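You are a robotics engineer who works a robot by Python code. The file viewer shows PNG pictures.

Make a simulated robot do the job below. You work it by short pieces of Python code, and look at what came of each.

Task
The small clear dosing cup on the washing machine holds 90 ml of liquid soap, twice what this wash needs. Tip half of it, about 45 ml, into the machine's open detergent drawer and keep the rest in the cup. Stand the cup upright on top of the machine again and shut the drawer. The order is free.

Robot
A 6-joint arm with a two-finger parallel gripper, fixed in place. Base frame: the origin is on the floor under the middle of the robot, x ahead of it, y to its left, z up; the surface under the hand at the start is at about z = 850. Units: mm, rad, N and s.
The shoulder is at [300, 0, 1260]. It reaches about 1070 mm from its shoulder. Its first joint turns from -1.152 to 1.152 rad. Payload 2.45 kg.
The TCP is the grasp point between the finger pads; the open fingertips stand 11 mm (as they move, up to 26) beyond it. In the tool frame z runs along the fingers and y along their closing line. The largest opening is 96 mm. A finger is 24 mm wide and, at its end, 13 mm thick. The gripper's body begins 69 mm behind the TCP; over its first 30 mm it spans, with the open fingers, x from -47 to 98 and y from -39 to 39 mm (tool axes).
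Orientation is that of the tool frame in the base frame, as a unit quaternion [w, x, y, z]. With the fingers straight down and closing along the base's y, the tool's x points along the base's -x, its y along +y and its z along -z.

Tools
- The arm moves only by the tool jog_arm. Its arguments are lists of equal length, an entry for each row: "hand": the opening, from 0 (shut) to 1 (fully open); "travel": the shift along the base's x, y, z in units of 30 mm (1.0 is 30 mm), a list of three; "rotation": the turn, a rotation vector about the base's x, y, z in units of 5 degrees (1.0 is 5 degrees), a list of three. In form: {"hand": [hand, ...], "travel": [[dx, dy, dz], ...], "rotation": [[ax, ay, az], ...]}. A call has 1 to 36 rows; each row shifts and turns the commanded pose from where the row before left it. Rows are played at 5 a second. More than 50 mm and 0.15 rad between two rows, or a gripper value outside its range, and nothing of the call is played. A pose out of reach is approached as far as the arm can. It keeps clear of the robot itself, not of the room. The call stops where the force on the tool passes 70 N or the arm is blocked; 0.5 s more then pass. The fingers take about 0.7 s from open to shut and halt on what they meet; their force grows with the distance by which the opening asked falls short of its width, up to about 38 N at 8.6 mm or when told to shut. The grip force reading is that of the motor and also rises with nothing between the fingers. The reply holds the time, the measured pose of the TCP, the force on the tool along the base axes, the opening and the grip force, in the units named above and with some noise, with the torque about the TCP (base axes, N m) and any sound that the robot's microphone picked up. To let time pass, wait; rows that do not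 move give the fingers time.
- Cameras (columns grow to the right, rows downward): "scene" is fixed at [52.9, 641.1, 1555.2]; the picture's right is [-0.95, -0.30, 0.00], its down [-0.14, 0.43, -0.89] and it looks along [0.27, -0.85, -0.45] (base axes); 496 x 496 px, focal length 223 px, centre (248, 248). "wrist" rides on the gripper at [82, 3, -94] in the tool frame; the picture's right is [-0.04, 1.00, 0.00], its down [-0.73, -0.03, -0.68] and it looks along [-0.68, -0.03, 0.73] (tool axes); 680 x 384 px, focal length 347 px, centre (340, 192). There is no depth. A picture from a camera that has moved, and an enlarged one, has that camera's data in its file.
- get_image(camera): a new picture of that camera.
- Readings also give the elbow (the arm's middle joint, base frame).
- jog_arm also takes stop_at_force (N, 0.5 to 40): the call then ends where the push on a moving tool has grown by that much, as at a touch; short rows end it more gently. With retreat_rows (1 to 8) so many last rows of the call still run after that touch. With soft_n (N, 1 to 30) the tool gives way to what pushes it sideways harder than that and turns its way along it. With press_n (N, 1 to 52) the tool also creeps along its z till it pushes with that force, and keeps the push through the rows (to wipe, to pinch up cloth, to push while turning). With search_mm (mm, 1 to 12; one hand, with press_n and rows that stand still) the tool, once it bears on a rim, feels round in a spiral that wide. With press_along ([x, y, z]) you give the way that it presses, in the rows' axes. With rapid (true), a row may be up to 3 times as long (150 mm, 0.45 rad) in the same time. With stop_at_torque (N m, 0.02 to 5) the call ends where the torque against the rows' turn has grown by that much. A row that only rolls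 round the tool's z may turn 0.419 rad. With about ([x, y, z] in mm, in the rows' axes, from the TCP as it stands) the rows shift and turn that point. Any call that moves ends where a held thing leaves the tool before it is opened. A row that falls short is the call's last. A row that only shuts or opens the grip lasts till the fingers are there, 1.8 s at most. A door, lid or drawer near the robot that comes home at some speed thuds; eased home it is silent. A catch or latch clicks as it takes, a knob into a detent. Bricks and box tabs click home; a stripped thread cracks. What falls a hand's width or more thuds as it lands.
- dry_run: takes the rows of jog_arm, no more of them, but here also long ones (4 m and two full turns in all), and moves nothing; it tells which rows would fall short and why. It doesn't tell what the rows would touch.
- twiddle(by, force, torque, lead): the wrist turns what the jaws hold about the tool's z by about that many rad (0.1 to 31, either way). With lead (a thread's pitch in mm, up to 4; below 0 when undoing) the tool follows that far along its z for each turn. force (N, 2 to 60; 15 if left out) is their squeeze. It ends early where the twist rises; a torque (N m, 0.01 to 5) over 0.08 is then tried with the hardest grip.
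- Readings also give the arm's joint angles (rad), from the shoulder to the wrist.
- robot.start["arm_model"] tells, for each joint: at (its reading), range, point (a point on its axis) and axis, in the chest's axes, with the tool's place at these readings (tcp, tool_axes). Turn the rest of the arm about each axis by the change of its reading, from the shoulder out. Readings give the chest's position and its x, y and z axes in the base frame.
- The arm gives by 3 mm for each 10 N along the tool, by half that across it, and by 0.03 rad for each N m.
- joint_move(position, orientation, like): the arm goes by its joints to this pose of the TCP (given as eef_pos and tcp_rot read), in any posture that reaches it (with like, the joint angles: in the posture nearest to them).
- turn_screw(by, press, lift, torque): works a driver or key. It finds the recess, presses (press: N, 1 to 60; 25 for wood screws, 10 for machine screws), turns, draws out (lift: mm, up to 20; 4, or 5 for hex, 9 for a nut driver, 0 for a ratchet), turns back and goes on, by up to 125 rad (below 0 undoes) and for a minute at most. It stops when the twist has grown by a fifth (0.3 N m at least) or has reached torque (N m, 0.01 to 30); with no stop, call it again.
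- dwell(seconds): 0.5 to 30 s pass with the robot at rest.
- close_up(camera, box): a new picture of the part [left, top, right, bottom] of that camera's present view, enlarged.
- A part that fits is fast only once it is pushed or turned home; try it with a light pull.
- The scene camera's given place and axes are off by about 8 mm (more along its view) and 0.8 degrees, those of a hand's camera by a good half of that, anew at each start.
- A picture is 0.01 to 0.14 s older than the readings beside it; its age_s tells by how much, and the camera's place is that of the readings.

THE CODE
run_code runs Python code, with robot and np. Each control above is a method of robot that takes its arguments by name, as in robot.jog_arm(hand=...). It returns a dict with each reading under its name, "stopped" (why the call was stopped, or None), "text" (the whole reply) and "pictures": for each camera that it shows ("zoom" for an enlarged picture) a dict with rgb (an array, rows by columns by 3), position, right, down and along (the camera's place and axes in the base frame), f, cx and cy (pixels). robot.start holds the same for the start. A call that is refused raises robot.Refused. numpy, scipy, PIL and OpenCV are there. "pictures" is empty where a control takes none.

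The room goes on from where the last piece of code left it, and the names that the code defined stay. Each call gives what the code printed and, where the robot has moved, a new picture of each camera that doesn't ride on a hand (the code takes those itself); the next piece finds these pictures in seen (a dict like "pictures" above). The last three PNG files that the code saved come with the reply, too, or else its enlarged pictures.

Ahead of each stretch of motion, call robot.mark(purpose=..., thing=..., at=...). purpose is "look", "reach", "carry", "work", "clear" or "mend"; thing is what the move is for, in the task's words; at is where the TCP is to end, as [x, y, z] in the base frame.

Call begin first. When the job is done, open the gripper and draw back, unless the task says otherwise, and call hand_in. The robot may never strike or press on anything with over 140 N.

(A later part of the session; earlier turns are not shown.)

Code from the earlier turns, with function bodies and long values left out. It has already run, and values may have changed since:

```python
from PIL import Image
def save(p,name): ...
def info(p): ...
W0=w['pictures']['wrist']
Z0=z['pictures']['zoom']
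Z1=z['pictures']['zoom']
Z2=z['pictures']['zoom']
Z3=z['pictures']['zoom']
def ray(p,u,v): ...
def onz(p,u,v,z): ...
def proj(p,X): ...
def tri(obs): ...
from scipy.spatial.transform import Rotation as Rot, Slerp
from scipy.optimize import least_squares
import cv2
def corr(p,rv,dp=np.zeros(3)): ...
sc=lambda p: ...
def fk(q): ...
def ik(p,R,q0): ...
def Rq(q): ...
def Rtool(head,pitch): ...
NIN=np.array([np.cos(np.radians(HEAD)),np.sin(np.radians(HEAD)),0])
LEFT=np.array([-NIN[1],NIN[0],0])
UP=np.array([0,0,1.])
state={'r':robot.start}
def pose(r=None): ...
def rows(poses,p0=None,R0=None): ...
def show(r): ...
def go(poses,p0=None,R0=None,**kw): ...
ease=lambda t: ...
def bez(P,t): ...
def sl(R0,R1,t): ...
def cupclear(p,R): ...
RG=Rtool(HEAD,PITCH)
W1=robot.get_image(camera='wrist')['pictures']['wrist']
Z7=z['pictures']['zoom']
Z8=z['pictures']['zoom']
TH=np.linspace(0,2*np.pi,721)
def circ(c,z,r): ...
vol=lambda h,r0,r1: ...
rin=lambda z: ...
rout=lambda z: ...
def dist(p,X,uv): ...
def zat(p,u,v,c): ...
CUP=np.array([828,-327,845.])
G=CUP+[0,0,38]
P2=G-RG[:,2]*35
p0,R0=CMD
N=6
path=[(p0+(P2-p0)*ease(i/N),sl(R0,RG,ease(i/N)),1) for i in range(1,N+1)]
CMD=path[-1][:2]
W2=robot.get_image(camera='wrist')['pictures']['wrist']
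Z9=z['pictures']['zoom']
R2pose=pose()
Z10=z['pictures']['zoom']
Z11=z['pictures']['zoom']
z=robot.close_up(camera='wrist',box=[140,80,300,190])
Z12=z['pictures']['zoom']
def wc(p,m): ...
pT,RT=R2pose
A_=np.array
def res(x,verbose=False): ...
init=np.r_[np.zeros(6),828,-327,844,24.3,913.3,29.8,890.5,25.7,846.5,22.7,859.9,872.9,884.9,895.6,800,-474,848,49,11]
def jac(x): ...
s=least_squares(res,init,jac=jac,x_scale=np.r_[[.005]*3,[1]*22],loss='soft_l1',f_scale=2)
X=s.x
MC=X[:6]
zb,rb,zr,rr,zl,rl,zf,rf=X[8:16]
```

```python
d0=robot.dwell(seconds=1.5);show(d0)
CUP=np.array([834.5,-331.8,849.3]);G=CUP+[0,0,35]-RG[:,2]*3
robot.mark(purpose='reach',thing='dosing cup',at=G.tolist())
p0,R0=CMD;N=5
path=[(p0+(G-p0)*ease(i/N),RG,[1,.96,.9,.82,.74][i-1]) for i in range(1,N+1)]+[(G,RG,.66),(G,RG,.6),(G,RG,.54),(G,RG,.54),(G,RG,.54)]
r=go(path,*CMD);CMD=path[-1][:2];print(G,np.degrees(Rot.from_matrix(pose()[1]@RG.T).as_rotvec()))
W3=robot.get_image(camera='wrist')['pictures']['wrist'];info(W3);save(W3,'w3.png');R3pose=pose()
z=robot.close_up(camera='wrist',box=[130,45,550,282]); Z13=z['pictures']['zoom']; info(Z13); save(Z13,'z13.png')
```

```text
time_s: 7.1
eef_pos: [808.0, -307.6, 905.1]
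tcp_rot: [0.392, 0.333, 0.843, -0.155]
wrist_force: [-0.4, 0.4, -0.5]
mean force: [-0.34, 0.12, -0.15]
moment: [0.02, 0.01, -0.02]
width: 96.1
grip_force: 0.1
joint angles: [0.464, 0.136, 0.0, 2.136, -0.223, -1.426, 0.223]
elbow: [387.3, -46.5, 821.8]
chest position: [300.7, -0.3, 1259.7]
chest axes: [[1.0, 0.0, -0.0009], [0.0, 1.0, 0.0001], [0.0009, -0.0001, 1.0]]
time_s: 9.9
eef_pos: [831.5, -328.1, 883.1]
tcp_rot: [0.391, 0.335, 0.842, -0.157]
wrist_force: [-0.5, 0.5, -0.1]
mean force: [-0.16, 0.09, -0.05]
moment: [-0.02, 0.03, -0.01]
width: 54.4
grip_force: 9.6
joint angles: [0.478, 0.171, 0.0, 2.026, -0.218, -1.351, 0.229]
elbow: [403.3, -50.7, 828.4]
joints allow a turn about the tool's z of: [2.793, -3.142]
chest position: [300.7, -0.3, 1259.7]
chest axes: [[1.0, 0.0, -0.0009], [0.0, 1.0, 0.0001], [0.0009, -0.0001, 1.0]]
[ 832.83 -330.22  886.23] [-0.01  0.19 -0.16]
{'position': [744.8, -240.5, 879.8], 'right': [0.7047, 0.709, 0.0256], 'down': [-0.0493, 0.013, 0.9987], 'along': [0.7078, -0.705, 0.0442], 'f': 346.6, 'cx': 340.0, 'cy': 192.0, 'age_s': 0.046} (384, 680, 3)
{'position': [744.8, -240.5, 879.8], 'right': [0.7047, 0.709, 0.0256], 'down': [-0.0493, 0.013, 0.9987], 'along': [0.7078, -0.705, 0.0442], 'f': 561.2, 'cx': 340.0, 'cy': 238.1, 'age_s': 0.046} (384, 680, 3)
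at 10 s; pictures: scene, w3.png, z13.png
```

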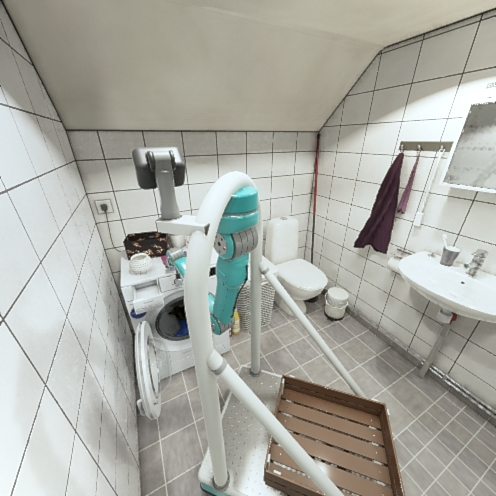

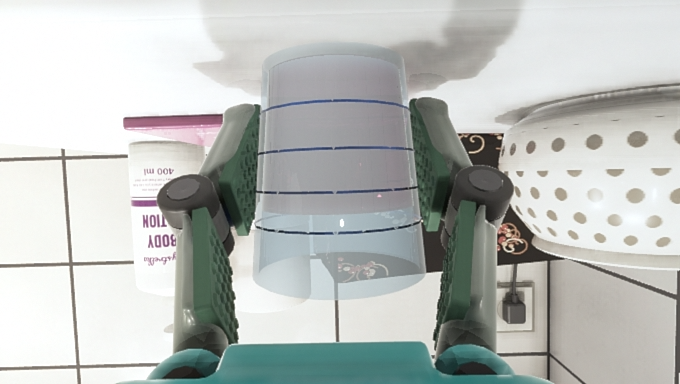

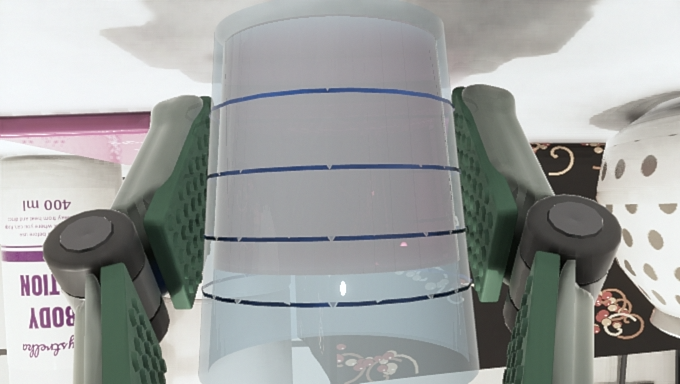

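```python
w0=wc(W0,MC)
A=onz(w0,197,212,855);B=onz(w0,415,315,855);C=onz(w0,345,13,855);D=B+C-A;print(A,B,C,D, onz(wc(Z10,MC),598,318,855))
pts=[(A,(383,135)),(B,(68,202)),(D,(110,308)),(np.array([843.1,-477.8+54,877]),(320,229)),(CUP,(236,364)),(CUP+[0,0,70],(216.5,238))]
def res(x):
    q=corr(Z1,x[:3],x[3:])
    r=[(proj(q,X)-np.array(uv))/s_ for (X,uv),s_ in zip(pts,[8,8,8,8,3,3])]
    return np.concatenate(r+[x[:3]/0.012,x[3:]/8])
s=least_squares(res,np.zeros(6),x_scale=[.01]*3+[8]*3);SC=s.x;print(np.degrees(SC[:3]),SC[3:],res(SC)[:12])
z0,z1,z2=sc(Z0),sc(Z1),sc(Z2)
e=[onz(z0,46,294,847),onz(z0,200,256,847),onz(z0,305,229,847)];print('edge',e,np.degrees(np.arctan2(*(e[0]-e[2])[[1,0]]))-90)
MF=lambda X:np.array([(X-CUP)@NIN,(X-CUP)@LEFT,X[2]])
def onin(p,u,v,a):
    o,d=ray(p,u,v);return o+d*(a-(o-CUP)@NIN)/(d@NIN)
ein=np.mean([MF(x)[0] for x in e]);print([MF(x) for x in e])
print('opening',MF(onin(z2,113,180,ein)),MF(onin(z2,307,131,ein)),'panel bottom',MF(onin(z2,330,232,ein)),MF(onin(z2,58,305,ein)))
for z in (840,835,830,825):
  print(z,'front top',MF(onz(z2,113,297,z)),MF(onz(z2,333,237,z)))
# volume model
ZF,H_,RF,RR=2.3,70.,23.0,28.7
g=np.mgrid[-30:30:.4,-30:30:.4,ZF+.2:H_:.4].reshape(3,-1).T;g=g[np.hypot(g[:,0],g[:,1])<RF+(RR-RF)*(g[:,2]-ZF)/(H_-ZF)]
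def Vt(th,head=0):
    t=np.radians(th);h=(g[:,2]-H_)*np.cos(t)-(g[:,0]-RR)*np.sin(t);return (h<head).sum()*.064/1000
print('full',len(g)*.064/1000,'at 47.5',(g[:,2]<47.6).sum()*.064/1000)
for th in range(34,70,3):print(th,[round(Vt(th,h),1) for h in(0,1,2,3)])
```

```text
[ 895.68 -552.34  855.  ] [1009.51 -428.62  855.  ] [ 804.35 -473.46  855.  ] [ 918.18 -349.74  855.  ] [ 919.68 -349.81  855.  ]
[-0.8  -0.1   0.17] [-0.45 -5.83  4.88] [-1.13  0.8  -0.78  1.06  0.46  0.01  0.12 -0.51  0.46 -0.41  0.02 -0.19]
edge [array([1005.57,  -97.14,  847.  ]), array([ 873.24, -234.46,  847.  ]), array([ 773.95, -341.84,  847.  ])] -43.426941961117684
[array([-36.44, 288.11, 847.  ]), array([-38.57,  97.41, 847.  ]), array([-37.18, -48.83, 847.  ])]
opening [-37.39 233.94 832.63] [-37.39 100.57 832.02] panel bottom [-37.39  99.12 737.26] [-37.39 289.27 740.54]
840 front top [-190.66  242.87  840.  ] [-193.34  106.82  840.  ]
835 front top [-183.42  243.4   835.  ] [-186.12  106.4   835.  ]
830 front top [-176.19  243.92  830.  ] [-178.91  105.98  830.  ]
825 front top [-168.95  244.44  825.  ] [-171.69  105.56  825.  ]
full 142.43052799999998 at 47.5 88.22483199999999
34 [np.float64(96.6), np.float64(99.4), np.float64(102.1), np.float64(104.9)]
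37 [np.float64(91.7), np.float64(94.5), np.float64(97.4), np.float64(100.2)]
40 [np.float64(86.5), np.float64(89.4), np.float64(92.3), np.float64(95.2)]
43 [np.float64(80.9), np.float64(83.9), np.float64(86.9), np.float64(89.9)]
46 [np.float64(74.9), np.float64(78.0), np.float64(81.1), np.float64(84.3)]
49 [np.float64(68.4), np.float64(71.6), np.float64(74.9), np.float64(78.1)]
52 [np.float64(61.2), np.float64(64.6), np.float64(68.0), np.float64(71.4)]
55 [np.float64(53.4), np.float64(57.0), np.float64(60.5), np.float64(64.0)]
58 [np.float64(45.7), np.float64(49.2), np.float64(52.6), np.float64(56.2)]
61 [np.float64(38.4), np.float64(41.6), np.float64(45.0), np.float64(48.4)]
64 [np.float64(31.4), np.float64(34.5), np.float64(37.7), np.float64(41.0)]
67 [np.float64(25.0), np.float64(27.9), np.float64(30.9), np.float64(34.0)]
at 10 s; pictures: none, as the robot has not moved
```

```python
RB,RRo=23.9,29.9;RINGS=[16.4,29.4,41.5,52.4]
ro=lambda z:RB+(RRo-RB)*z/70
def cc(T,z,r): return circ([0,0],z,r)@T[1].T+T[0]
w3,z13=wc(W3,MC),wc(Z13,MC)
def res(x):
    T=(x[:3],Rot.from_rotvec([x[3],x[4],0]).as_matrix())
    rim=proj(w3,cc(T,70,RRo));base=proj(w3,cc(T,0,RB))
    o=[dist(w3,cc(T,70,RRo),A_([(338,299.5),(338,253)])),5*A_([rim[:,0].min()-252,rim[:,0].max()-426.5,base[:,0].min()-260,base[:,0].max()-407.5,base[:,1].min()-41.5])]
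    for z,uv in zip(RINGS,[(329,90),(331,167),(332,238),(333,305)]):o.append(dist(z13,cc(T,z,ro(z)+.5),A_([uv])))
    return np.concatenate(o)
def numfit(res,x0,h):
    h=np.array(h,float);n=len(x0)
    return least_squares(res,x0,jac=lambda x:np.stack([(res(x+np.eye(n)[i]*h[i])-res(x-np.eye(n)[i]*h[i]))/2/h[i] for i in range(n)],1),x_scale=h)
s=numfit(res,np.r_[CUP,0,0],[.05]*3+[1e-3]*2);print(s.x[:3],np.degrees(s.x[3:]),res(s.x))
pT,RT=R3pose
CUPT=(RT.T@(s.x[:3]-pT),RT.T@np.eye(3))   # cup base and axes in tool frame (upright at the grasp)
print(CUPT[0])
def cupT(p,R): return p+R@CUPT[0],R@CUPT[1]
def overlay(p,T,name,level=None,flip=False):
    im=np.ascontiguousarray(p['rgb']).astype(np.uint8).copy()
    for z,r in[(0,RB),(70,RRo)]+[(z,ro(z)+.5) for z in RINGS]:
        for u in proj(p,cc(T,z,r))[::12]:cv2.circle(im,(int(round(u[0])),int(round(u[1]))),1,(255,0,0),-1)
    Image.fromarray(im).save(name)
PHI=45
def pourpose(th,lip,yaw):
    Rz=Rot.from_euler('z',yaw,degrees=True).as_matrix()
    d0=np.sin(np.radians(PHI))*NIN-np.cos(np.radians(PHI))*LEFT
    Rc=Rz@Rot.from_rotvec(np.cross(UP,d0)*np.radians(th)).as_matrix()
    base=lip-Rc@(d0*RRo+UP*70);R=Rc@CUPT[1].T
    return base-R@CUPT[0],R
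WM=lambda a,l,z:np.r_[(CUP+a*NIN+l*LEFT)[:2],z]
qn=state['r']['joint angles']
for yaw in(0,-20,-40):
  q=qn
  for th,z in((25,905),(40,895),(60,885)):
    p,R=pourpose(th,WM(-105,178,z),yaw);q=ik(p,R,q);T=cupT(p,R)
    print(yaw,th,MF(p),q,'wrist',MF(fk(q)[2][5]),'cam',MF(p+R@[82,3,-94]),'cuplow',cc(T,0,RB)[:,2].min().round())
```

```text
[ 834.94 -330.38  848.88] [-0.38 -0.43] [  4.25   4.34  -2.45   2.21  13.47 -13.36  -2.84  -3.45  -2.01   4.06   2.52]
[23.54  0.8  25.16]
0 25 [-138.76  207.    886.21] [ 0.09  0.22  0.    2.09 -0.16 -1.7   0.73] wrist [-257.57  157.07 1066.49] cam [-258.11  204.97  922.55] cuplow 844.0
0 40 [-141.13  209.37  888.34] [ 0.19  0.24  0.    2.08  0.12 -1.76  0.84] wrist [-225.77  125.27 1075.07] cam [-251.83  198.69  944.91] cuplow 845.0
0 60 [-140.71  208.94  895.06] [ 0.32  0.27  0.    2.02  0.48 -1.79  0.98] wrist [-180.17   79.66 1070.66] cam [-234.71  181.56  972.41] cuplow 855.0
-20 25 [-126.81  216.8   886.21] [ 0.01  0.29  0.    1.99 -0.39 -1.76  1.06] wrist [-255.53  210.49 1066.48] cam [-239.66  255.71  922.55] cuplow 844.0
-20 40 [-128.23  219.83  888.34] [ 0.1   0.27  0.    2.03 -0.12 -1.75  1.17] wrist [-236.52  169.73 1075.07] cam [-235.9   247.66  944.91] cuplow 845.0
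-20 60 [-127.97  219.29  895.06] [ 0.23  0.25  0.    2.05  0.24 -1.68  1.3 ] wrist [-209.27  111.28 1070.65] cam [-225.67  225.71  972.41] cuplow 855.0
-40 25 [-112.23  221.92  886.21] [-0.03  0.38  0.    1.84 -0.57 -1.85  1.36] wrist [-235.34  259.99 1066.49] cam [-204.96  297.08  922.55] cuplow 844.0
-40 40 [-112.52  225.25  888.34] [ 0.03  0.34  0.    1.93 -0.34 -1.78  1.48] wrist [-231.42  215.19 1075.07] cam [-204.18  288.23  944.91] cuplow 845.0
-40 60 [-112.47  224.66  895.06] [ 0.14  0.26  0.    2.03 -0.02 -1.64  1.62] wrist [-225.8   150.94 1070.64] cam [-202.07  264.11  972.41] cuplow 855.0
at 10 s; pictures: none, as the robot has not moved
```

```python
HG=.505
LIP0=WM(-105,178,912)
pA,RA=pourpose(25,LIP0,0)
p0,R0=CMD;pm,Rm=pose()
N=15;path=[(p0,R0,HG),(p0,R0,HG)]
for i in range(1,N+1):
    t=ease(i/N);p=bez([p0,p0+[0,0,55],pA+[0,0,25]-60*LEFT+30*NIN,pA],t);R=sl(R0,RA,ease(np.clip((i/N-.3)/.7,0,1)));path.append((p,R,HG))
    T=cupT(p,R);print(i,MF(T[0]),cc(T,0,RB)[:,2].min().round())
robot.mark(purpose='carry',thing='dosing cup',at=pA.tolist())
r=go(path,*CMD);CMD=path[-1][:2];print(CMD[0],np.degrees(Rot.from_matrix(pose()[1]@RA.T).as_rotvec()))
W4=robot.get_image(camera='wrist')['pictures']['wrist'];info(W4);save(W4,'w4.png');R4pose=pose()
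overlay(wc(W4,MC),cupT(*pose()),'w4o.png')
z=robot.close_up(camera='scene',box=[112,245,192,325]); Z14=z['pictures']['zoom']; save(Z14,'z14.png')
```

```text
1 [  1.8    0.85 853.8 ] 854.0
2 [  1.26   1.6  858.73] 859.0
3 [ -0.91   4.61 865.71] 866.0
4 [ -6.07  11.81 873.26] 873.0
5 [-15.32  24.76 879.83] 880.0
6 [-29.27  44.3  884.18] 884.0
7 [-47.19  69.59 885.72] 884.0
8 [-67.42  98.5  884.51] 882.0
9 [-87.83 128.17 881.16] 877.0
10 [-106.35  155.75  876.57] 871.0
11 [-121.51  179.04  871.71] 865.0
12 [-132.65  196.84  867.34] 859.0
13 [-139.91  208.97  863.98] 855.0
14 [-143.85  215.86  861.9 ] 852.0
15 [-145.08  218.08  861.19] 851.0
time_s: 13.8
eef_pos: [874.5, -84.8, 892.4]
tcp_rot: [0.304, 0.413, 0.858, 0.026]
wrist_force: [0.4, 1.0, -1.6]
moment: [0.04, -0.03, 0.0]
width: 54.4
grip_force: 21.4
joint angles: [0.086, 0.22, 0.0, 2.096, -0.162, -1.709, 0.738]
elbow: [437.2, -9.2, 835.2]
joints allow a turn about the tool's z of: [2.269, -3.665]
chest position: [300.8, -0.2, 1259.6]
chest axes: [[1.0, 0.0, -0.0009], [0.0, 1.0, 0.0], [0.0009, 0.0, 1.0]]
[875.47 -85.99 893.21] [ 0.    0.01 -0.28]
{'position': [788.5, -4.0, 927.0], 'right': [0.7096, 0.6299, 0.316], 'down': [-0.0425, -0.4095, 0.9114], 'along': [0.7034, -0.66, -0.2637], 'f': 346.6, 'cx': 340.0, 'cy': 192.0, 'age_s': 0.031} (384, 680, 3)
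at 14 s; pictures: scene, w4.png, w4o.png, z14.png
```

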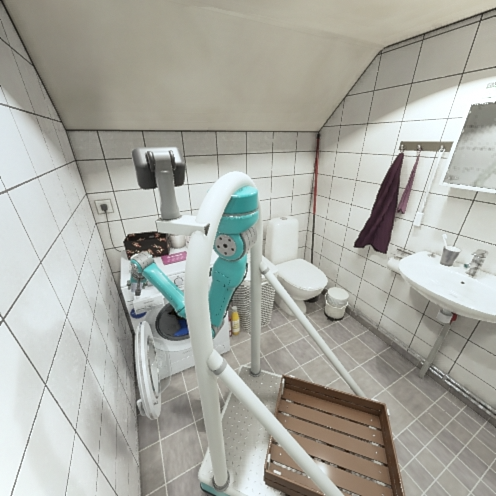

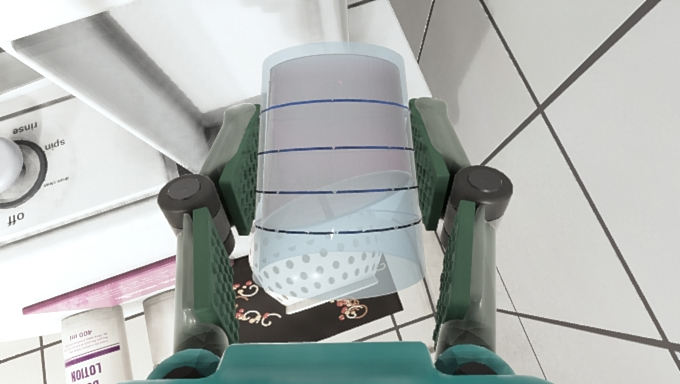

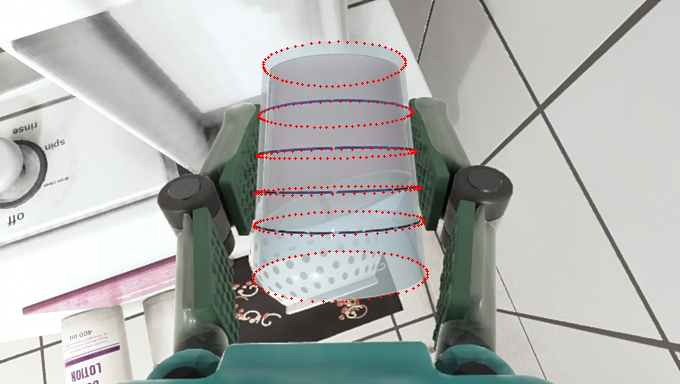

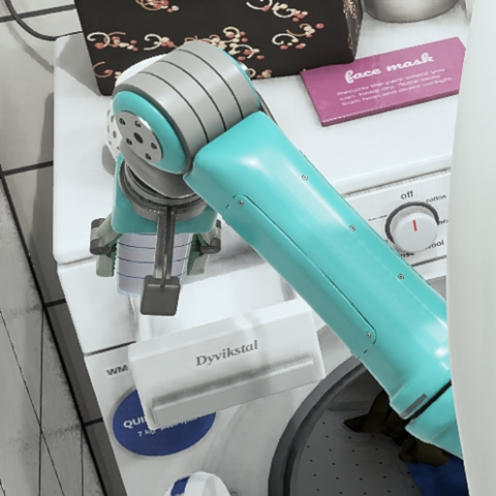

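```python
def drawpts(im,p,P,col):
    P=np.atleast_2d(P);ok=(P-p['position'])@A_(p['along'])>10
    for u in proj(p,P[ok]):
        if abs(u).max()<5000: cv2.circle(im,(int(round(u[0])),int(round(u[1]))),1,col,-1)
def seg(a,b,n=25): return np.linspace(a,b,n)
def drawer_ov(p,name):
    im=np.ascontiguousarray(p['rgb']).astype(np.uint8).copy()
    cs=[WM(-38,101,832),WM(-165,101,832),WM(-165,238,832),WM(-38,238,832)]
    for a,b in zip(cs,cs[1:]+cs[:1]):drawpts(im,p,seg(a,b),(255,0,0))
    T=cupT(*pose());rim=cc(T,70,RRo);lip=rim[rim[:,2].argmin()]
    drawpts(im,p,seg(lip,np.r_[lip[:2],832]),(0,160,0));drawpts(im,p,seg(np.r_[lip[:2],832],np.r_[lip[:2],770],8),(0,0,255))
    Image.fromarray(im).save(name);return lip
print(MF(drawer_ov(wc(W4,MC),'w4d.png')));drawer_ov(sc(Z14),'z14d.png')
z=robot.close_up(camera='wrist',box=[0,0,340,192]); Z15=z['pictures']['zoom']; save(Z15,'z15.png')
d1=robot.dwell(seconds=4);show(d1)
```

```text
[-106.74  177.96  911.19]
time_s: 17.8
eef_pos: [874.5, -85.1, 892.4]
tcp_rot: [0.304, 0.413, 0.858, 0.026]
wrist_force: [-0.4, -0.1, -0.8]
mean force: [0.08, 0.0, -1.04]
moment: [-0.01, -0.01, -0.01]
width: 54.4
grip_force: 21.4
joint angles: [0.087, 0.22, 0.0, 2.096, -0.161, -1.71, 0.737]
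elbow: [437.2, -9.2, 835.2]
chest position: [300.7, -0.2, 1259.6]
chest axes: [[1.0, 0.0, -0.0009], [0.0, 1.0, 0.0], [0.0009, 0.0, 1.0]]
at 18 s; pictures: scene, w4d.png, z14d.png, z15.png
```

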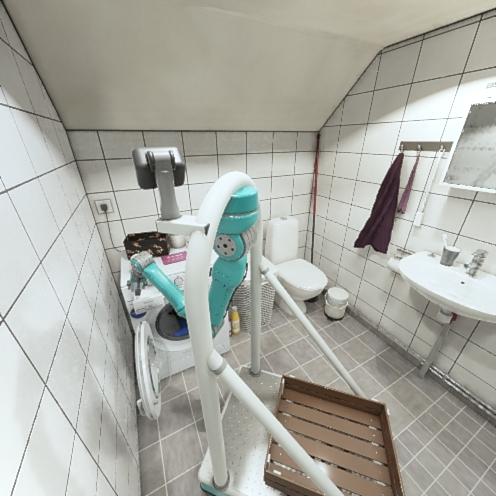

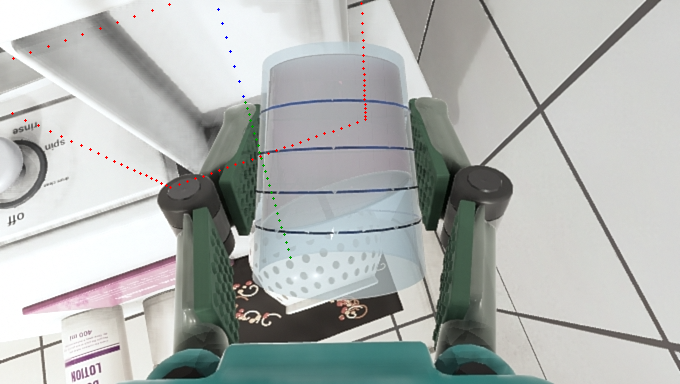

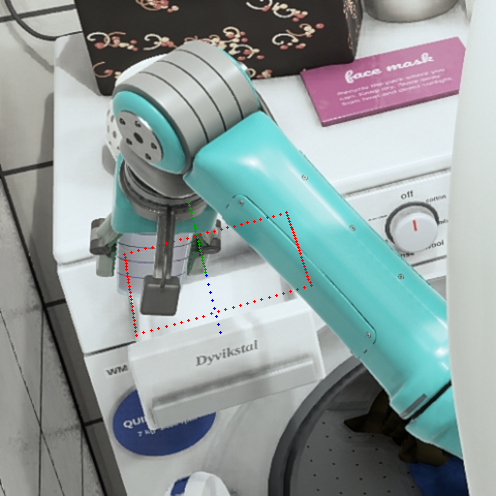

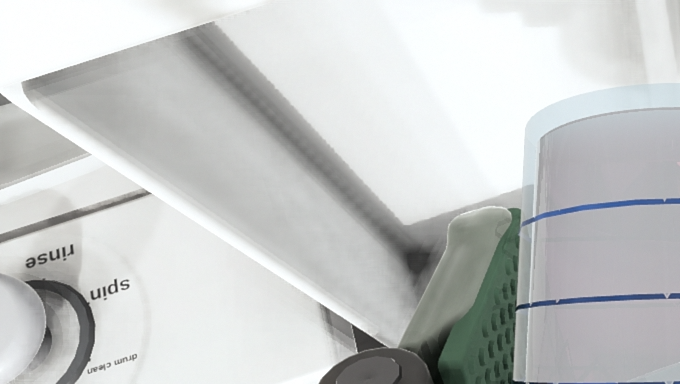

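```python
lipz=lambda th:np.interp(th,[0,25,38,60],[925,912,896,882])
PP=lambda th:pourpose(th,WM(-105,178,lipz(th)),0)
path=[(*PP(th),HG) for th in(26.5,29.5,33,36,38.5,40.5,42.5,44.5,46.5,48.5,50)]
robot.mark(purpose='work',thing='liquid soap into the detergent drawer',at=PP(59)[0].tolist())
r=go(path,*CMD);CMD=path[-1][:2]
def tilt(): return np.degrees(np.arccos(cupT(*pose())[1][2,2]))
print('tilt',tilt())
W5=robot.get_image(camera='wrist')['pictures']['wrist'];save(W5,'w5.png')
z=robot.close_up(camera='wrist',box=[150,95,530,310]); Z16=z['pictures']['zoom']; save(Z16,'z16.png');R5pose=pose()
z=robot.close_up(camera='scene',box=[112,245,192,325]); Z17=z['pictures']['zoom']; save(Z17,'z17.png')
```

```text
time_s: 20.3
eef_pos: [874.1, -82.3, 888.7]
tcp_rot: [0.201, 0.469, 0.834, 0.209]
wrist_force: [0.3, 0.2, -0.7]
moment: [-0.02, 0.02, -0.01]
width: 54.4
grip_force: 21.3
joint angles: [0.253, 0.251, 0.0, 2.054, 0.3, -1.777, 0.913]
elbow: [445.6, -37.6, 840.7]
joints allow a turn about the tool's z of: [2.094, -3.84]
chest position: [300.7, -0.2, 1259.6]
chest axes: [[1.0, 0.0, -0.0009], [0.0, 1.0, 0.0], [0.0009, 0.0, 1.0]]
tilt 50.114328038960856
at 22 s; pictures: scene, w5.png, z16.png, z17.png
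```

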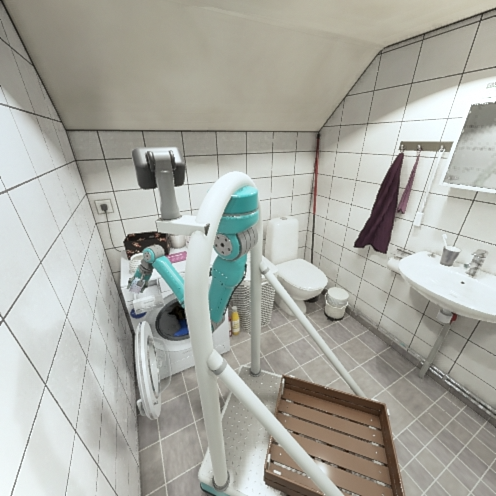

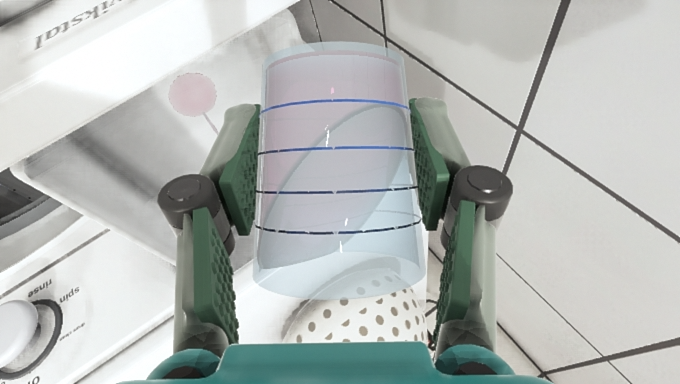

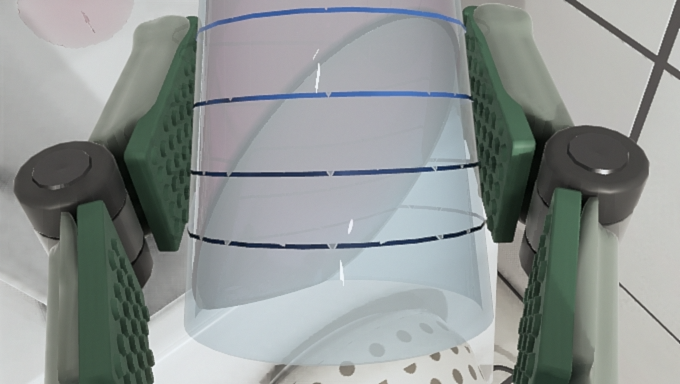

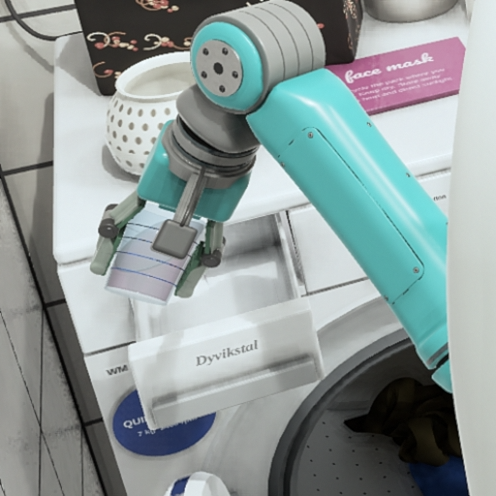

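```python
rri=lambda z:22.45+(26.07-22.45)*(z-2.85)/(47.03-2.85)
def surf(T,h):
    n=T[1][2];a=rri(0);b=rri(1)-rri(0);k=n[0]*np.cos(TH)+n[1]*np.sin(TH)
    z=(h*n[2]-a*k)/(b*k+n[2]);z=np.clip(z,2.85,75);r=a+b*z
    return np.stack([r*np.cos(TH),r*np.sin(TH),z],1)@T[1].T+T[0]
def volh(T,h): n=T[1][2];return ((g@n)<h*n[2]).sum()*.064/1000
def level(p,T,uv,h0):
    s=numfit(lambda x:dist(p,surf(T,x[0]),A_(uv,float)),[h0],[.05]);h=s.x[0]
    n=T[1][2];head=h*n[2]-(70*n[2]-28.7*np.hypot(n[0],n[1]))
    print('h',h.round(2),'vol',round(volh(T,h),1),'head',head.round(2),'res',s.fun);return h
print('initial',volh((CUP,np.eye(3)),47.03))
h=level(wc(Z16,MC),cupT(*R5pose),[(410,15),(290,72),(240,145),(205,250),(240,300),(330,268),(400,205),(450,110)],38)
W6=robot.get_image(camera='wrist')['pictures']['wrist'];save(W6,'w6.png')
z=robot.close_up(camera='wrist',box=[100,35,580,306]); Z18=z['pictures']['zoom']; save(Z18,'z18.png');print(z.get('time_s'))
im=Z16['rgb'].astype(np.uint8).copy();drawpts(im,wc(Z16,MC),surf(cupT(*R5pose),h)[::12],(255,0,0));Image.fromarray(im).save('z16o.png')
```

```text
initial 87.324416
h 43.29 vol 81.8 head 4.9 res [-21.8   24.73   8.98 -16.78 -33.71 -15.66  11.47   9.07]
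None
at 26 s; pictures: w6.png, z18.png, z16o.png
```

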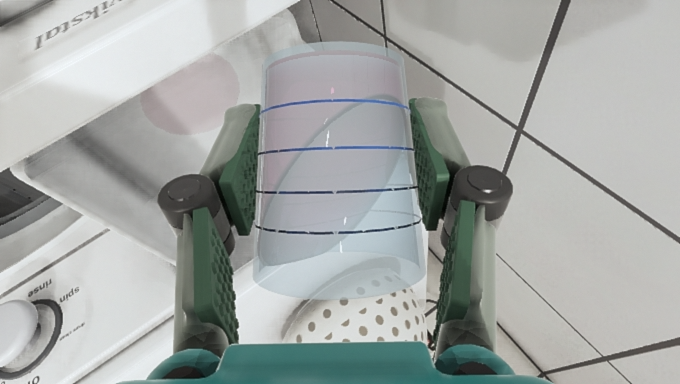

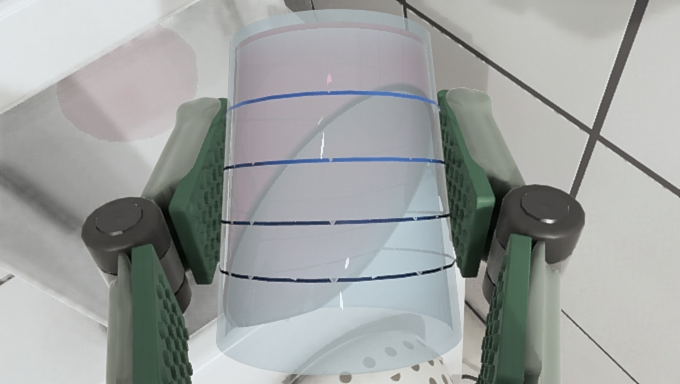

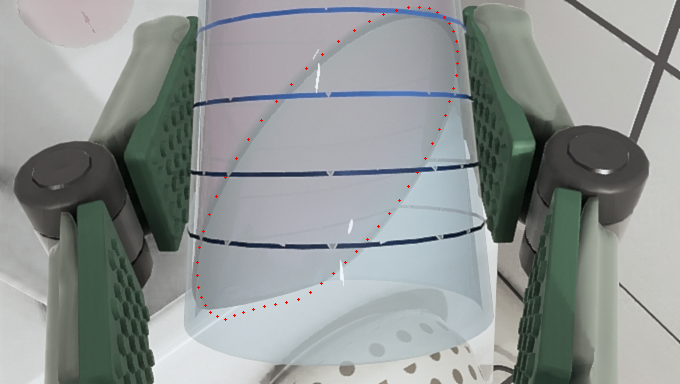

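```python
def surf2(T,h,sx,sy):
    a=rri(0);b=rri(1)-rri(0);k=sx*np.cos(TH)+sy*np.sin(TH)
    z=(h+a*k)/(1-b*k);z=np.clip(z,2.85,75);r=a+b*z
    return np.stack([r*np.cos(TH),r*np.sin(TH),z],1)@T[1].T+T[0]
def level2(p,T,uv,h0,name=None):
    n=T[1][2];x0=[h0,-n[0]/n[2],-n[1]/n[2]]
    s=numfit(lambda x:dist(p,surf2(T,*x),A_(uv,float)),x0,[.05,.002,.002]);h,sx,sy=s.x
    v=(g[:,2]<h+sx*g[:,0]+sy*g[:,1]).sum()*.064/1000
    print('h',h.round(2),'vol',round(v,1),'slope deg',np.degrees(np.arctan(np.hypot(sx,sy))).round(1),'dir',np.degrees(np.arctan2(sy,sx)).round(1),'cup',np.degrees(np.arccos(n[2])).round(1),np.degrees(np.arctan2(-n[1],-n[0])).round(1),'res',s.fun)
    if name:
        im=p['rgb'].astype(np.uint8).copy();drawpts(im,p,surf2(T,*s.x)[::12],(255,0,0));Image.fromarray(im).save(name)
    return s.x
level2(wc(Z16,MC),cupT(*R5pose),[(410,15),(290,72),(240,145),(205,250),(240,300),(330,268),(400,205),(450,110)],43)
level2(wc(Z18,MC),cupT(*R5pose),[(405,84),(320,128),(275,180),(240,250),(226,300),(240,326),(290,316),(350,280),(400,215),(425,140)],40,'z18o.png')
level(wc(Z18,MC),cupT(*R5pose),[(405,84),(320,128),(275,180),(240,250),(226,300),(240,326),(290,316),(350,280),(400,215),(425,140)],40)
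W7=robot.get_image(camera='wrist')['pictures']['wrist']
z=robot.close_up(camera='wrist',box=[130,40,370,175]); Z19=z['pictures']['zoom']; save(Z19,'z19.png')
z=robot.close_up(camera='wrist',box=[100,35,580,306]); Z20=z['pictures']['zoom']; save(Z20,'z20.png')
```

```text
h 42.45 vol 79.8 slope deg 47.5 dir -83.1 cup 50.1 -88.1 res [ -1.21   9.08 -14.77 -19.67  -1.27  -1.25   4.73  -3.88]
h 41.19 vol 77.4 slope deg 49.5 dir -90.2 cup 50.1 -88.1 res [  1.18   1.79  -0.75 -12.88   2.84   0.59 -14.43  13.12   8.73 -16.26]
h 41.38 vol 77.9 head 3.67 res [ -5.66 -10.97 -10.85 -16.97   3.55  -2.11 -27.6   -0.52  -0.9  -18.8 ]
at 31 s; pictures: z18o.png, z19.png, z20.png
```

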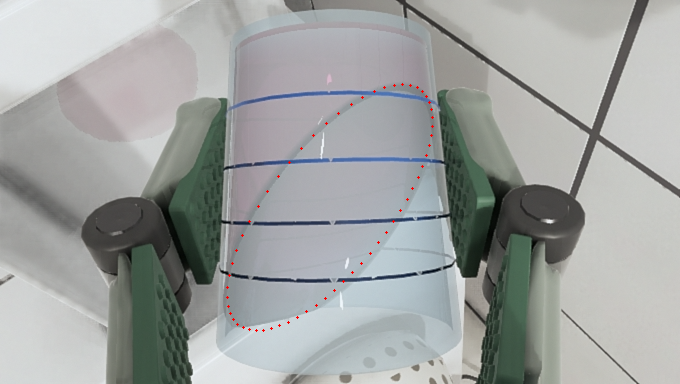

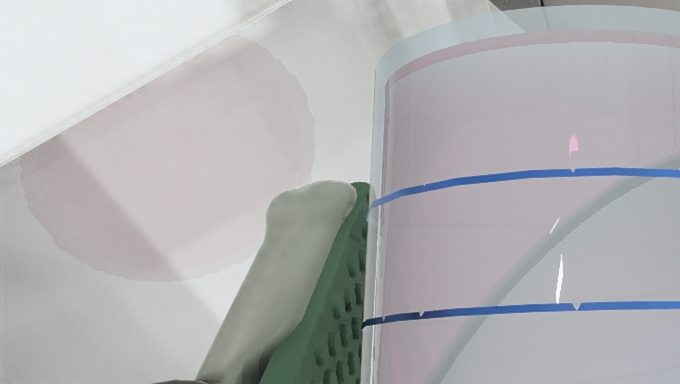

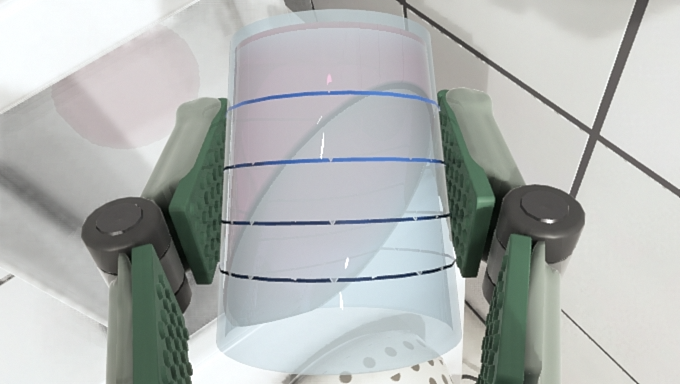

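```python
path=[(*PP(th),HG) for th in(51.2,53.2,55.4,57.6,59.6,61.2,62)]
robot.mark(purpose='work',thing='liquid soap into the detergent drawer',at=PP(62)[0].tolist())
r=go(path,*CMD);CMD=path[-1][:2];print('tilt',tilt())
Wa=robot.get_image(camera='wrist')['pictures']['wrist'];save(Wa,'wa.png')
d2=robot.dwell(seconds=3);state['r']=d2;show(d2);print('tilt',tilt())
z=robot.close_up(camera='wrist',box=[100,35,580,306]); Z21=z['pictures']['zoom']; save(Z21,'z21.png');R6pose=pose()
```

```text
time_s: 32.5
eef_pos: [874.7, -83.3, 892.2]
tcp_rot: [0.15, 0.488, 0.808, 0.294]
wrist_force: [0.7, 0.3, -0.9]
moment: [0.01, 0.01, -0.02]
width: 54.4
grip_force: 21.3
joint angles: [0.33, 0.262, 0.0, 2.012, 0.517, -1.777, 0.997]
elbow: [444.0, -51.1, 841.2]
joints allow a turn about the tool's z of: [1.92, -4.014]
chest position: [300.7, -0.3, 1259.6]
chest axes: [[1.0, 0.0, -0.0009], [0.0, 1.0, 0.0001], [0.0009, -0.0001, 1.0]]
tilt 62.06329250762077
time_s: 36.2
eef_pos: [874.6, -83.8, 892.1]
tcp_rot: [0.15, 0.488, 0.808, 0.294]
wrist_force: [0.1, 0.7, -0.2]
mean force: [0.06, 0.02, -0.78]
moment: [0.0, 0.02, 0.02]
width: 54.4
grip_force: 21.0
joint angles: [0.33, 0.262, 0.0, 2.012, 0.517, -1.777, 0.995]
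elbow: [444.0, -51.1, 841.2]
chest position: [300.7, -0.3, 1259.6]
chest axes: [[1.0, 0.0, -0.0009], [0.0, 1.0, 0.0001], [0.0009, -0.0001, 1.0]]
tilt 62.06329250762077
at 37 s; pictures: scene, wa.png, z21.png
```

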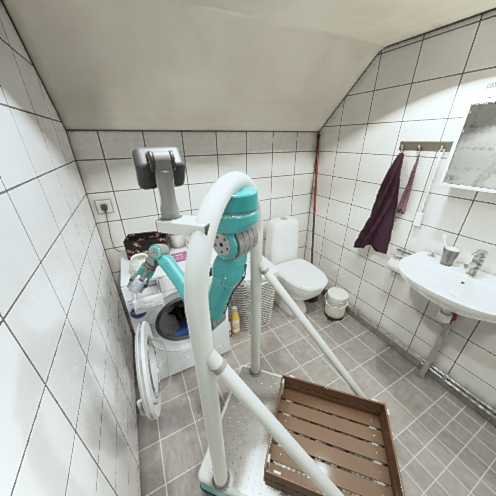

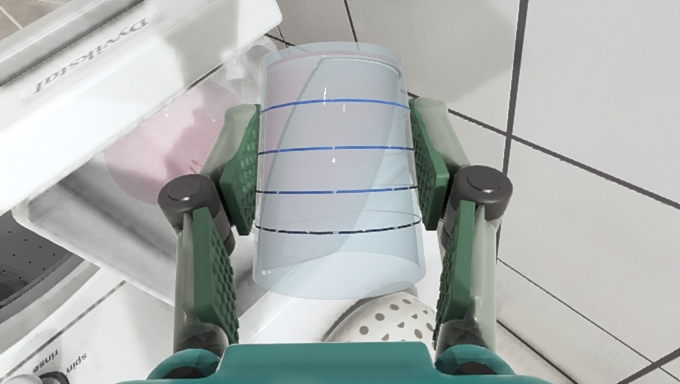

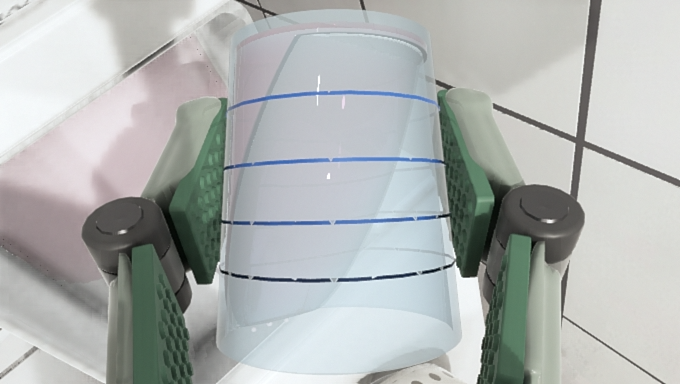

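```python
z=robot.close_up(camera='wrist',box=[100,35,580,306]); Z22=z['pictures']['zoom']
uv=[(297,35),(268,85),(247,140),(234,200),(315,305),(350,270),(380,215),(405,130)]
h=level(wc(Z21,MC),cupT(*R6pose),uv,25)
def enh(p):
    im=p['rgb'].astype(float);im=np.clip((im-140)*3,0,255).astype(np.uint8);return im
im=enh(Z21);drawpts(im,wc(Z21,MC),surf(cupT(*R6pose),h)[::16],(255,0,0))
Image.fromarray(np.hstack([im[:,180:500],enh(Z22)[:,180:500]])).resize((1280,768),Image.LANCZOS).save('cmp.png')
```

```text
h 23.23 vol 47.3 head 3.44 res [-6.34 11.61 17.22 12.46 -9.94 15.84 18.24 -2.37]
at 40 s; pictures: cmp.png
```

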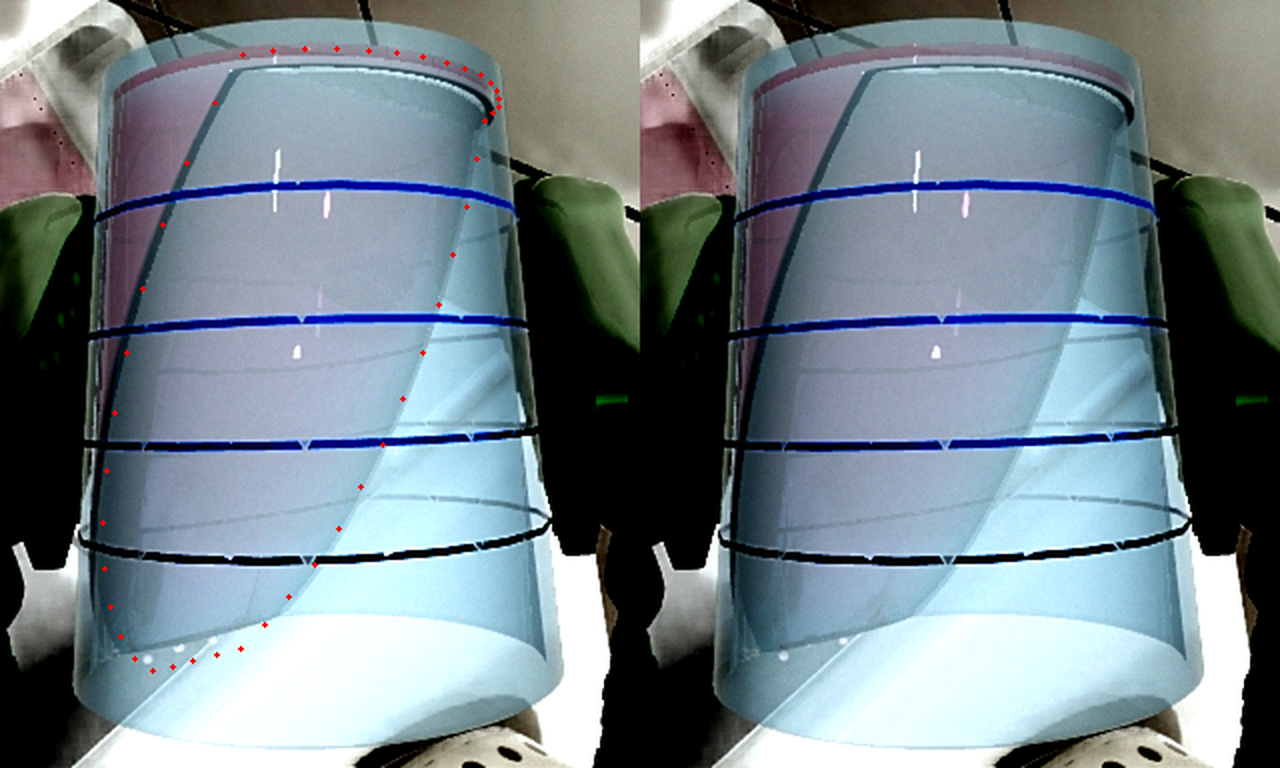

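```python
robot.mark(purpose='work',thing='liquid soap into the detergent drawer',at=PP(63)[0].tolist())
path=[(*PP(th),HG) for th in [62.5,63]+[63]*14]
r=go(path,*CMD);CMD=path[-1][:2];print('tilt',tilt())
z=robot.close_up(camera='wrist',box=[100,35,580,306]); Z23=z['pictures']['zoom']; save(Z23,'z23.png');R7pose=pose()
N=13;path=[]
for i in range(1,N+1):
    th=63*(1-ease(i/N));path.append((*pourpose(th,WM(-105,178,np.interp(th,[0,25,38,60],[932,912,896,882])),0),HG))
robot.mark(purpose='work',thing='dosing cup upright again',at=path[-1][0].tolist())
r=go(path,*CMD);CMD=path[-1][:2];print('tilt',tilt())
d3=robot.dwell(seconds=2);state['r']=d3;print(d3['mean force'])
W8=robot.get_image(camera='wrist')['pictures']['wrist'];R8pose=pose()
z=robot.close_up(camera='wrist',box=[200,35,480,193]); Z24=z['pictures']['zoom']; save(Z24,'z24.png')
z=robot.close_up(camera='scene',box=[112,245,192,325]); Z25=z['pictures']['zoom']; save(Z25,'z25.png')
```

```text
time_s: 44.0
eef_pos: [872.8, -83.1, 892.4]
tcp_rot: [0.147, 0.489, 0.807, 0.296]
wrist_force: [0.4, -0.4, -1.2]
mean force: [0.06, 0.0, -0.65]
moment: [-0.01, -0.03, 0.0]
width: 54.4
grip_force: 20.7
joint angles: [0.332, 0.264, 0.0, 2.012, 0.524, -1.78, 1.002]
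elbow: [446.2, -50.5, 840.7]
joints allow a turn about the tool's z of: [1.92, -4.014]
chest position: [300.7, -0.3, 1259.6]
chest axes: [[1.0, 0.0, -0.0009], [0.0, 1.0, 0.0001], [0.0009, -0.0001, 1.0]]
tilt 62.471963735353626
time_s: 47.3
eef_pos: [874.5, -97.6, 895.2]
tcp_rot: [0.392, 0.336, 0.842, -0.16]
wrist_force: [-1.5, 0.2, -0.4]
moment: [0.0, 0.02, 0.01]
width: 54.4
grip_force: 20.5
joint angles: [-0.045, 0.168, 0.0, 2.065, -0.588, -1.546, 0.602]
elbow: [413.4, 6.1, 827.8]
joints allow a turn about the tool's z of: [2.269, -3.491]
chest position: [300.7, -0.1, 1259.6]
chest axes: [[1.0, 0.0, -0.0009], [0.0, 1.0, -0.0001], [0.0009, 0.0001, 1.0]]
tilt 0.28306469897315456
[-0.07, -0.09, -0.46]
at 49 s; pictures: scene, z23.png, z24.png, z25.png
```

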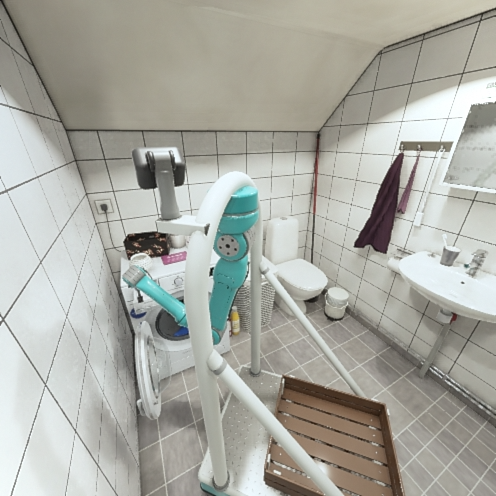

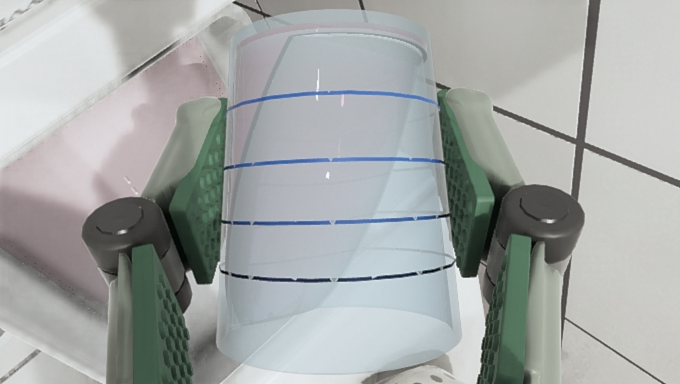

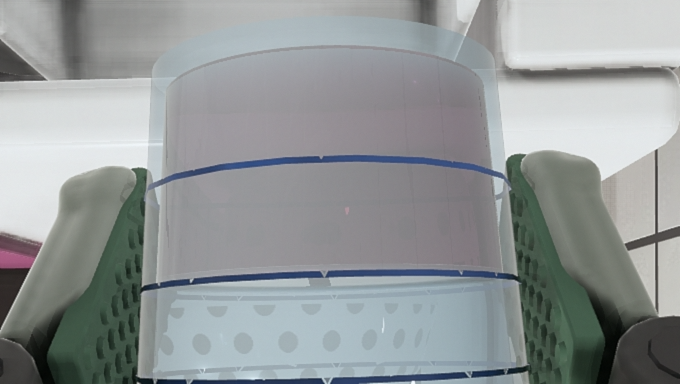

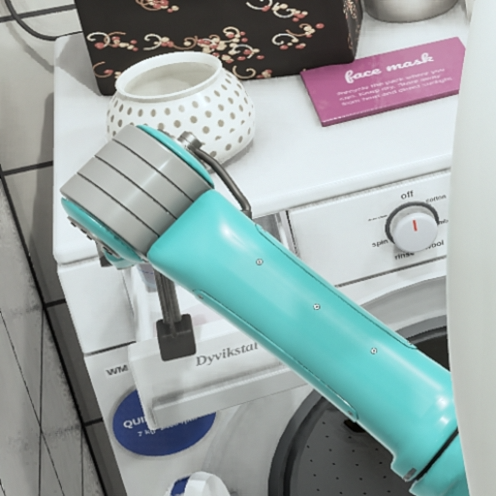

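```python
z=robot.close_up(camera='wrist',box=[270,110,400,183]); Z26=z['pictures']['zoom']; save(Z26,'z26.png');print(Z26['f'],Z26['cx'],Z26['cy'])
p=wc(Z24,MC);T=cupT(*R8pose)
for z_,uv in zip(RINGS,[(321,158),(325,274),(328,381)]):
    print('ring',z_,numfit(lambda x:dist(p,cc(T,x[0],ro(x[0])+.5),A_([uv],float)),[z_],[.05]).x)
for uv,h0 in(((325,265),27.5),((325,289),29)):
    print('surf',numfit(lambda x:dist(p,cc(T,x[0],rri(x[0])),A_([uv],float)),[h0],[.05]).x)
p=wc(Z13,MC);T3=cupT(*R3pose)
for z_,uv in zip(RINGS,[(329,90),(331,167),(332,238),(333,305)]):
    print('ring',z_,numfit(lambda x:dist(p,cc(T3,x[0],ro(x[0])+.5),A_([uv],float)),[z_],[.05]).x)
print('surf0',numfit(lambda x:dist(p,cc(T3,x[0],rri(x[0])),A_([(332,271)],float)),[47],[.05]).x)
Image.fromarray(Z13['rgb'][200:340,190:490].astype(np.uint8)).resize((900,420),Image.LANCZOS).save('z13c.png')
```

```text
1813.0 366.2 430.0
ring 16.4 [16.16]
ring 29.4 [29.32]
ring 41.5 [41.35]
surf [28.11]
surf [28.08]
ring 16.4 [16.29]
ring 29.4 [29.22]
ring 41.5 [41.02]
ring 52.4 [52.07]
surf0 [46.73]
at 49 s; pictures: z26.png, z13c.png
```

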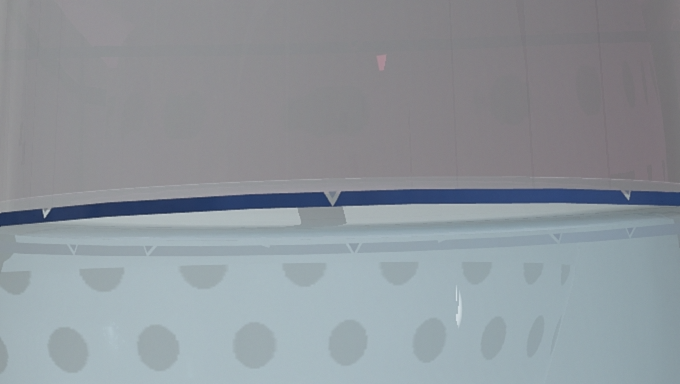

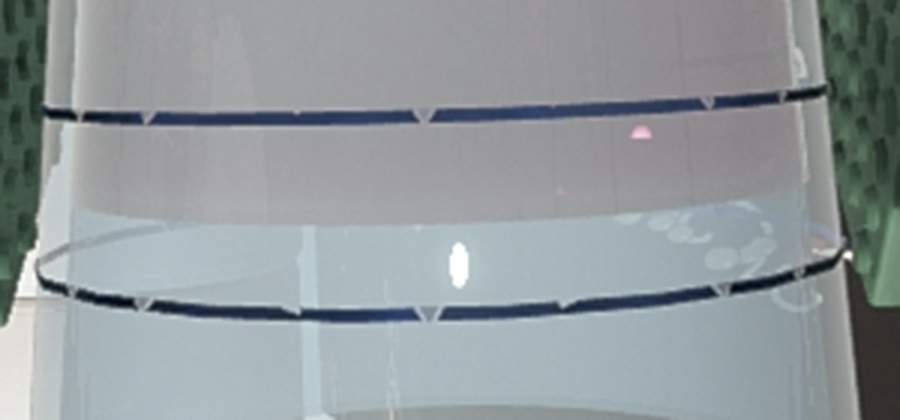

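```python
PQ=lambda th:pourpose(th,WM(-105,178,np.interp(th,[0,25,38,60],[932,912,896,882])),0)
N=14;path=[(*PQ(64.2*ease(i/N)),HG) for i in range(1,N+1)]+[(*PQ(64.2),HG)]*20
robot.mark(purpose='work',thing='liquid soap into the detergent drawer',at=path[-1][0].tolist())
r=go(path,*CMD);CMD=path[-1][:2];print('tilt',tilt())
z=robot.close_up(camera='wrist',box=[100,35,580,306]); Z27=z['pictures']['zoom'];R9pose=pose()
Image.fromarray(np.hstack([enh(Z23)[:,180:500],enh(Z27)[:,180:500]])).resize((1280,768),Image.LANCZOS).save('cmp.png');save(Z27,'z27.png')
```

```text
time_s: 56.1
eef_pos: [874.8, -84.2, 893.7]
tcp_rot: [0.142, 0.489, 0.804, 0.308]
wrist_force: [-0.1, 0.2, -0.8]
mean force: [-0.1, -0.13, -0.59]
moment: [0.0, -0.03, 0.01]
width: 54.4
grip_force: 20.4
joint angles: [0.342, 0.267, 0.0, 2.005, 0.553, -1.778, 1.005]
elbow: [447.9, -53.4, 839.9]
joints allow a turn about the tool's z of: [1.92, -4.014]
chest position: [300.7, -0.3, 1259.6]
chest axes: [[1.0, 0.0, -0.0009], [0.0, 1.0, 0.0001], [0.0009, -0.0001, 1.0]]
tilt 63.95565597405695
at 56 s; pictures: scene, cmp.png, z27.png
```

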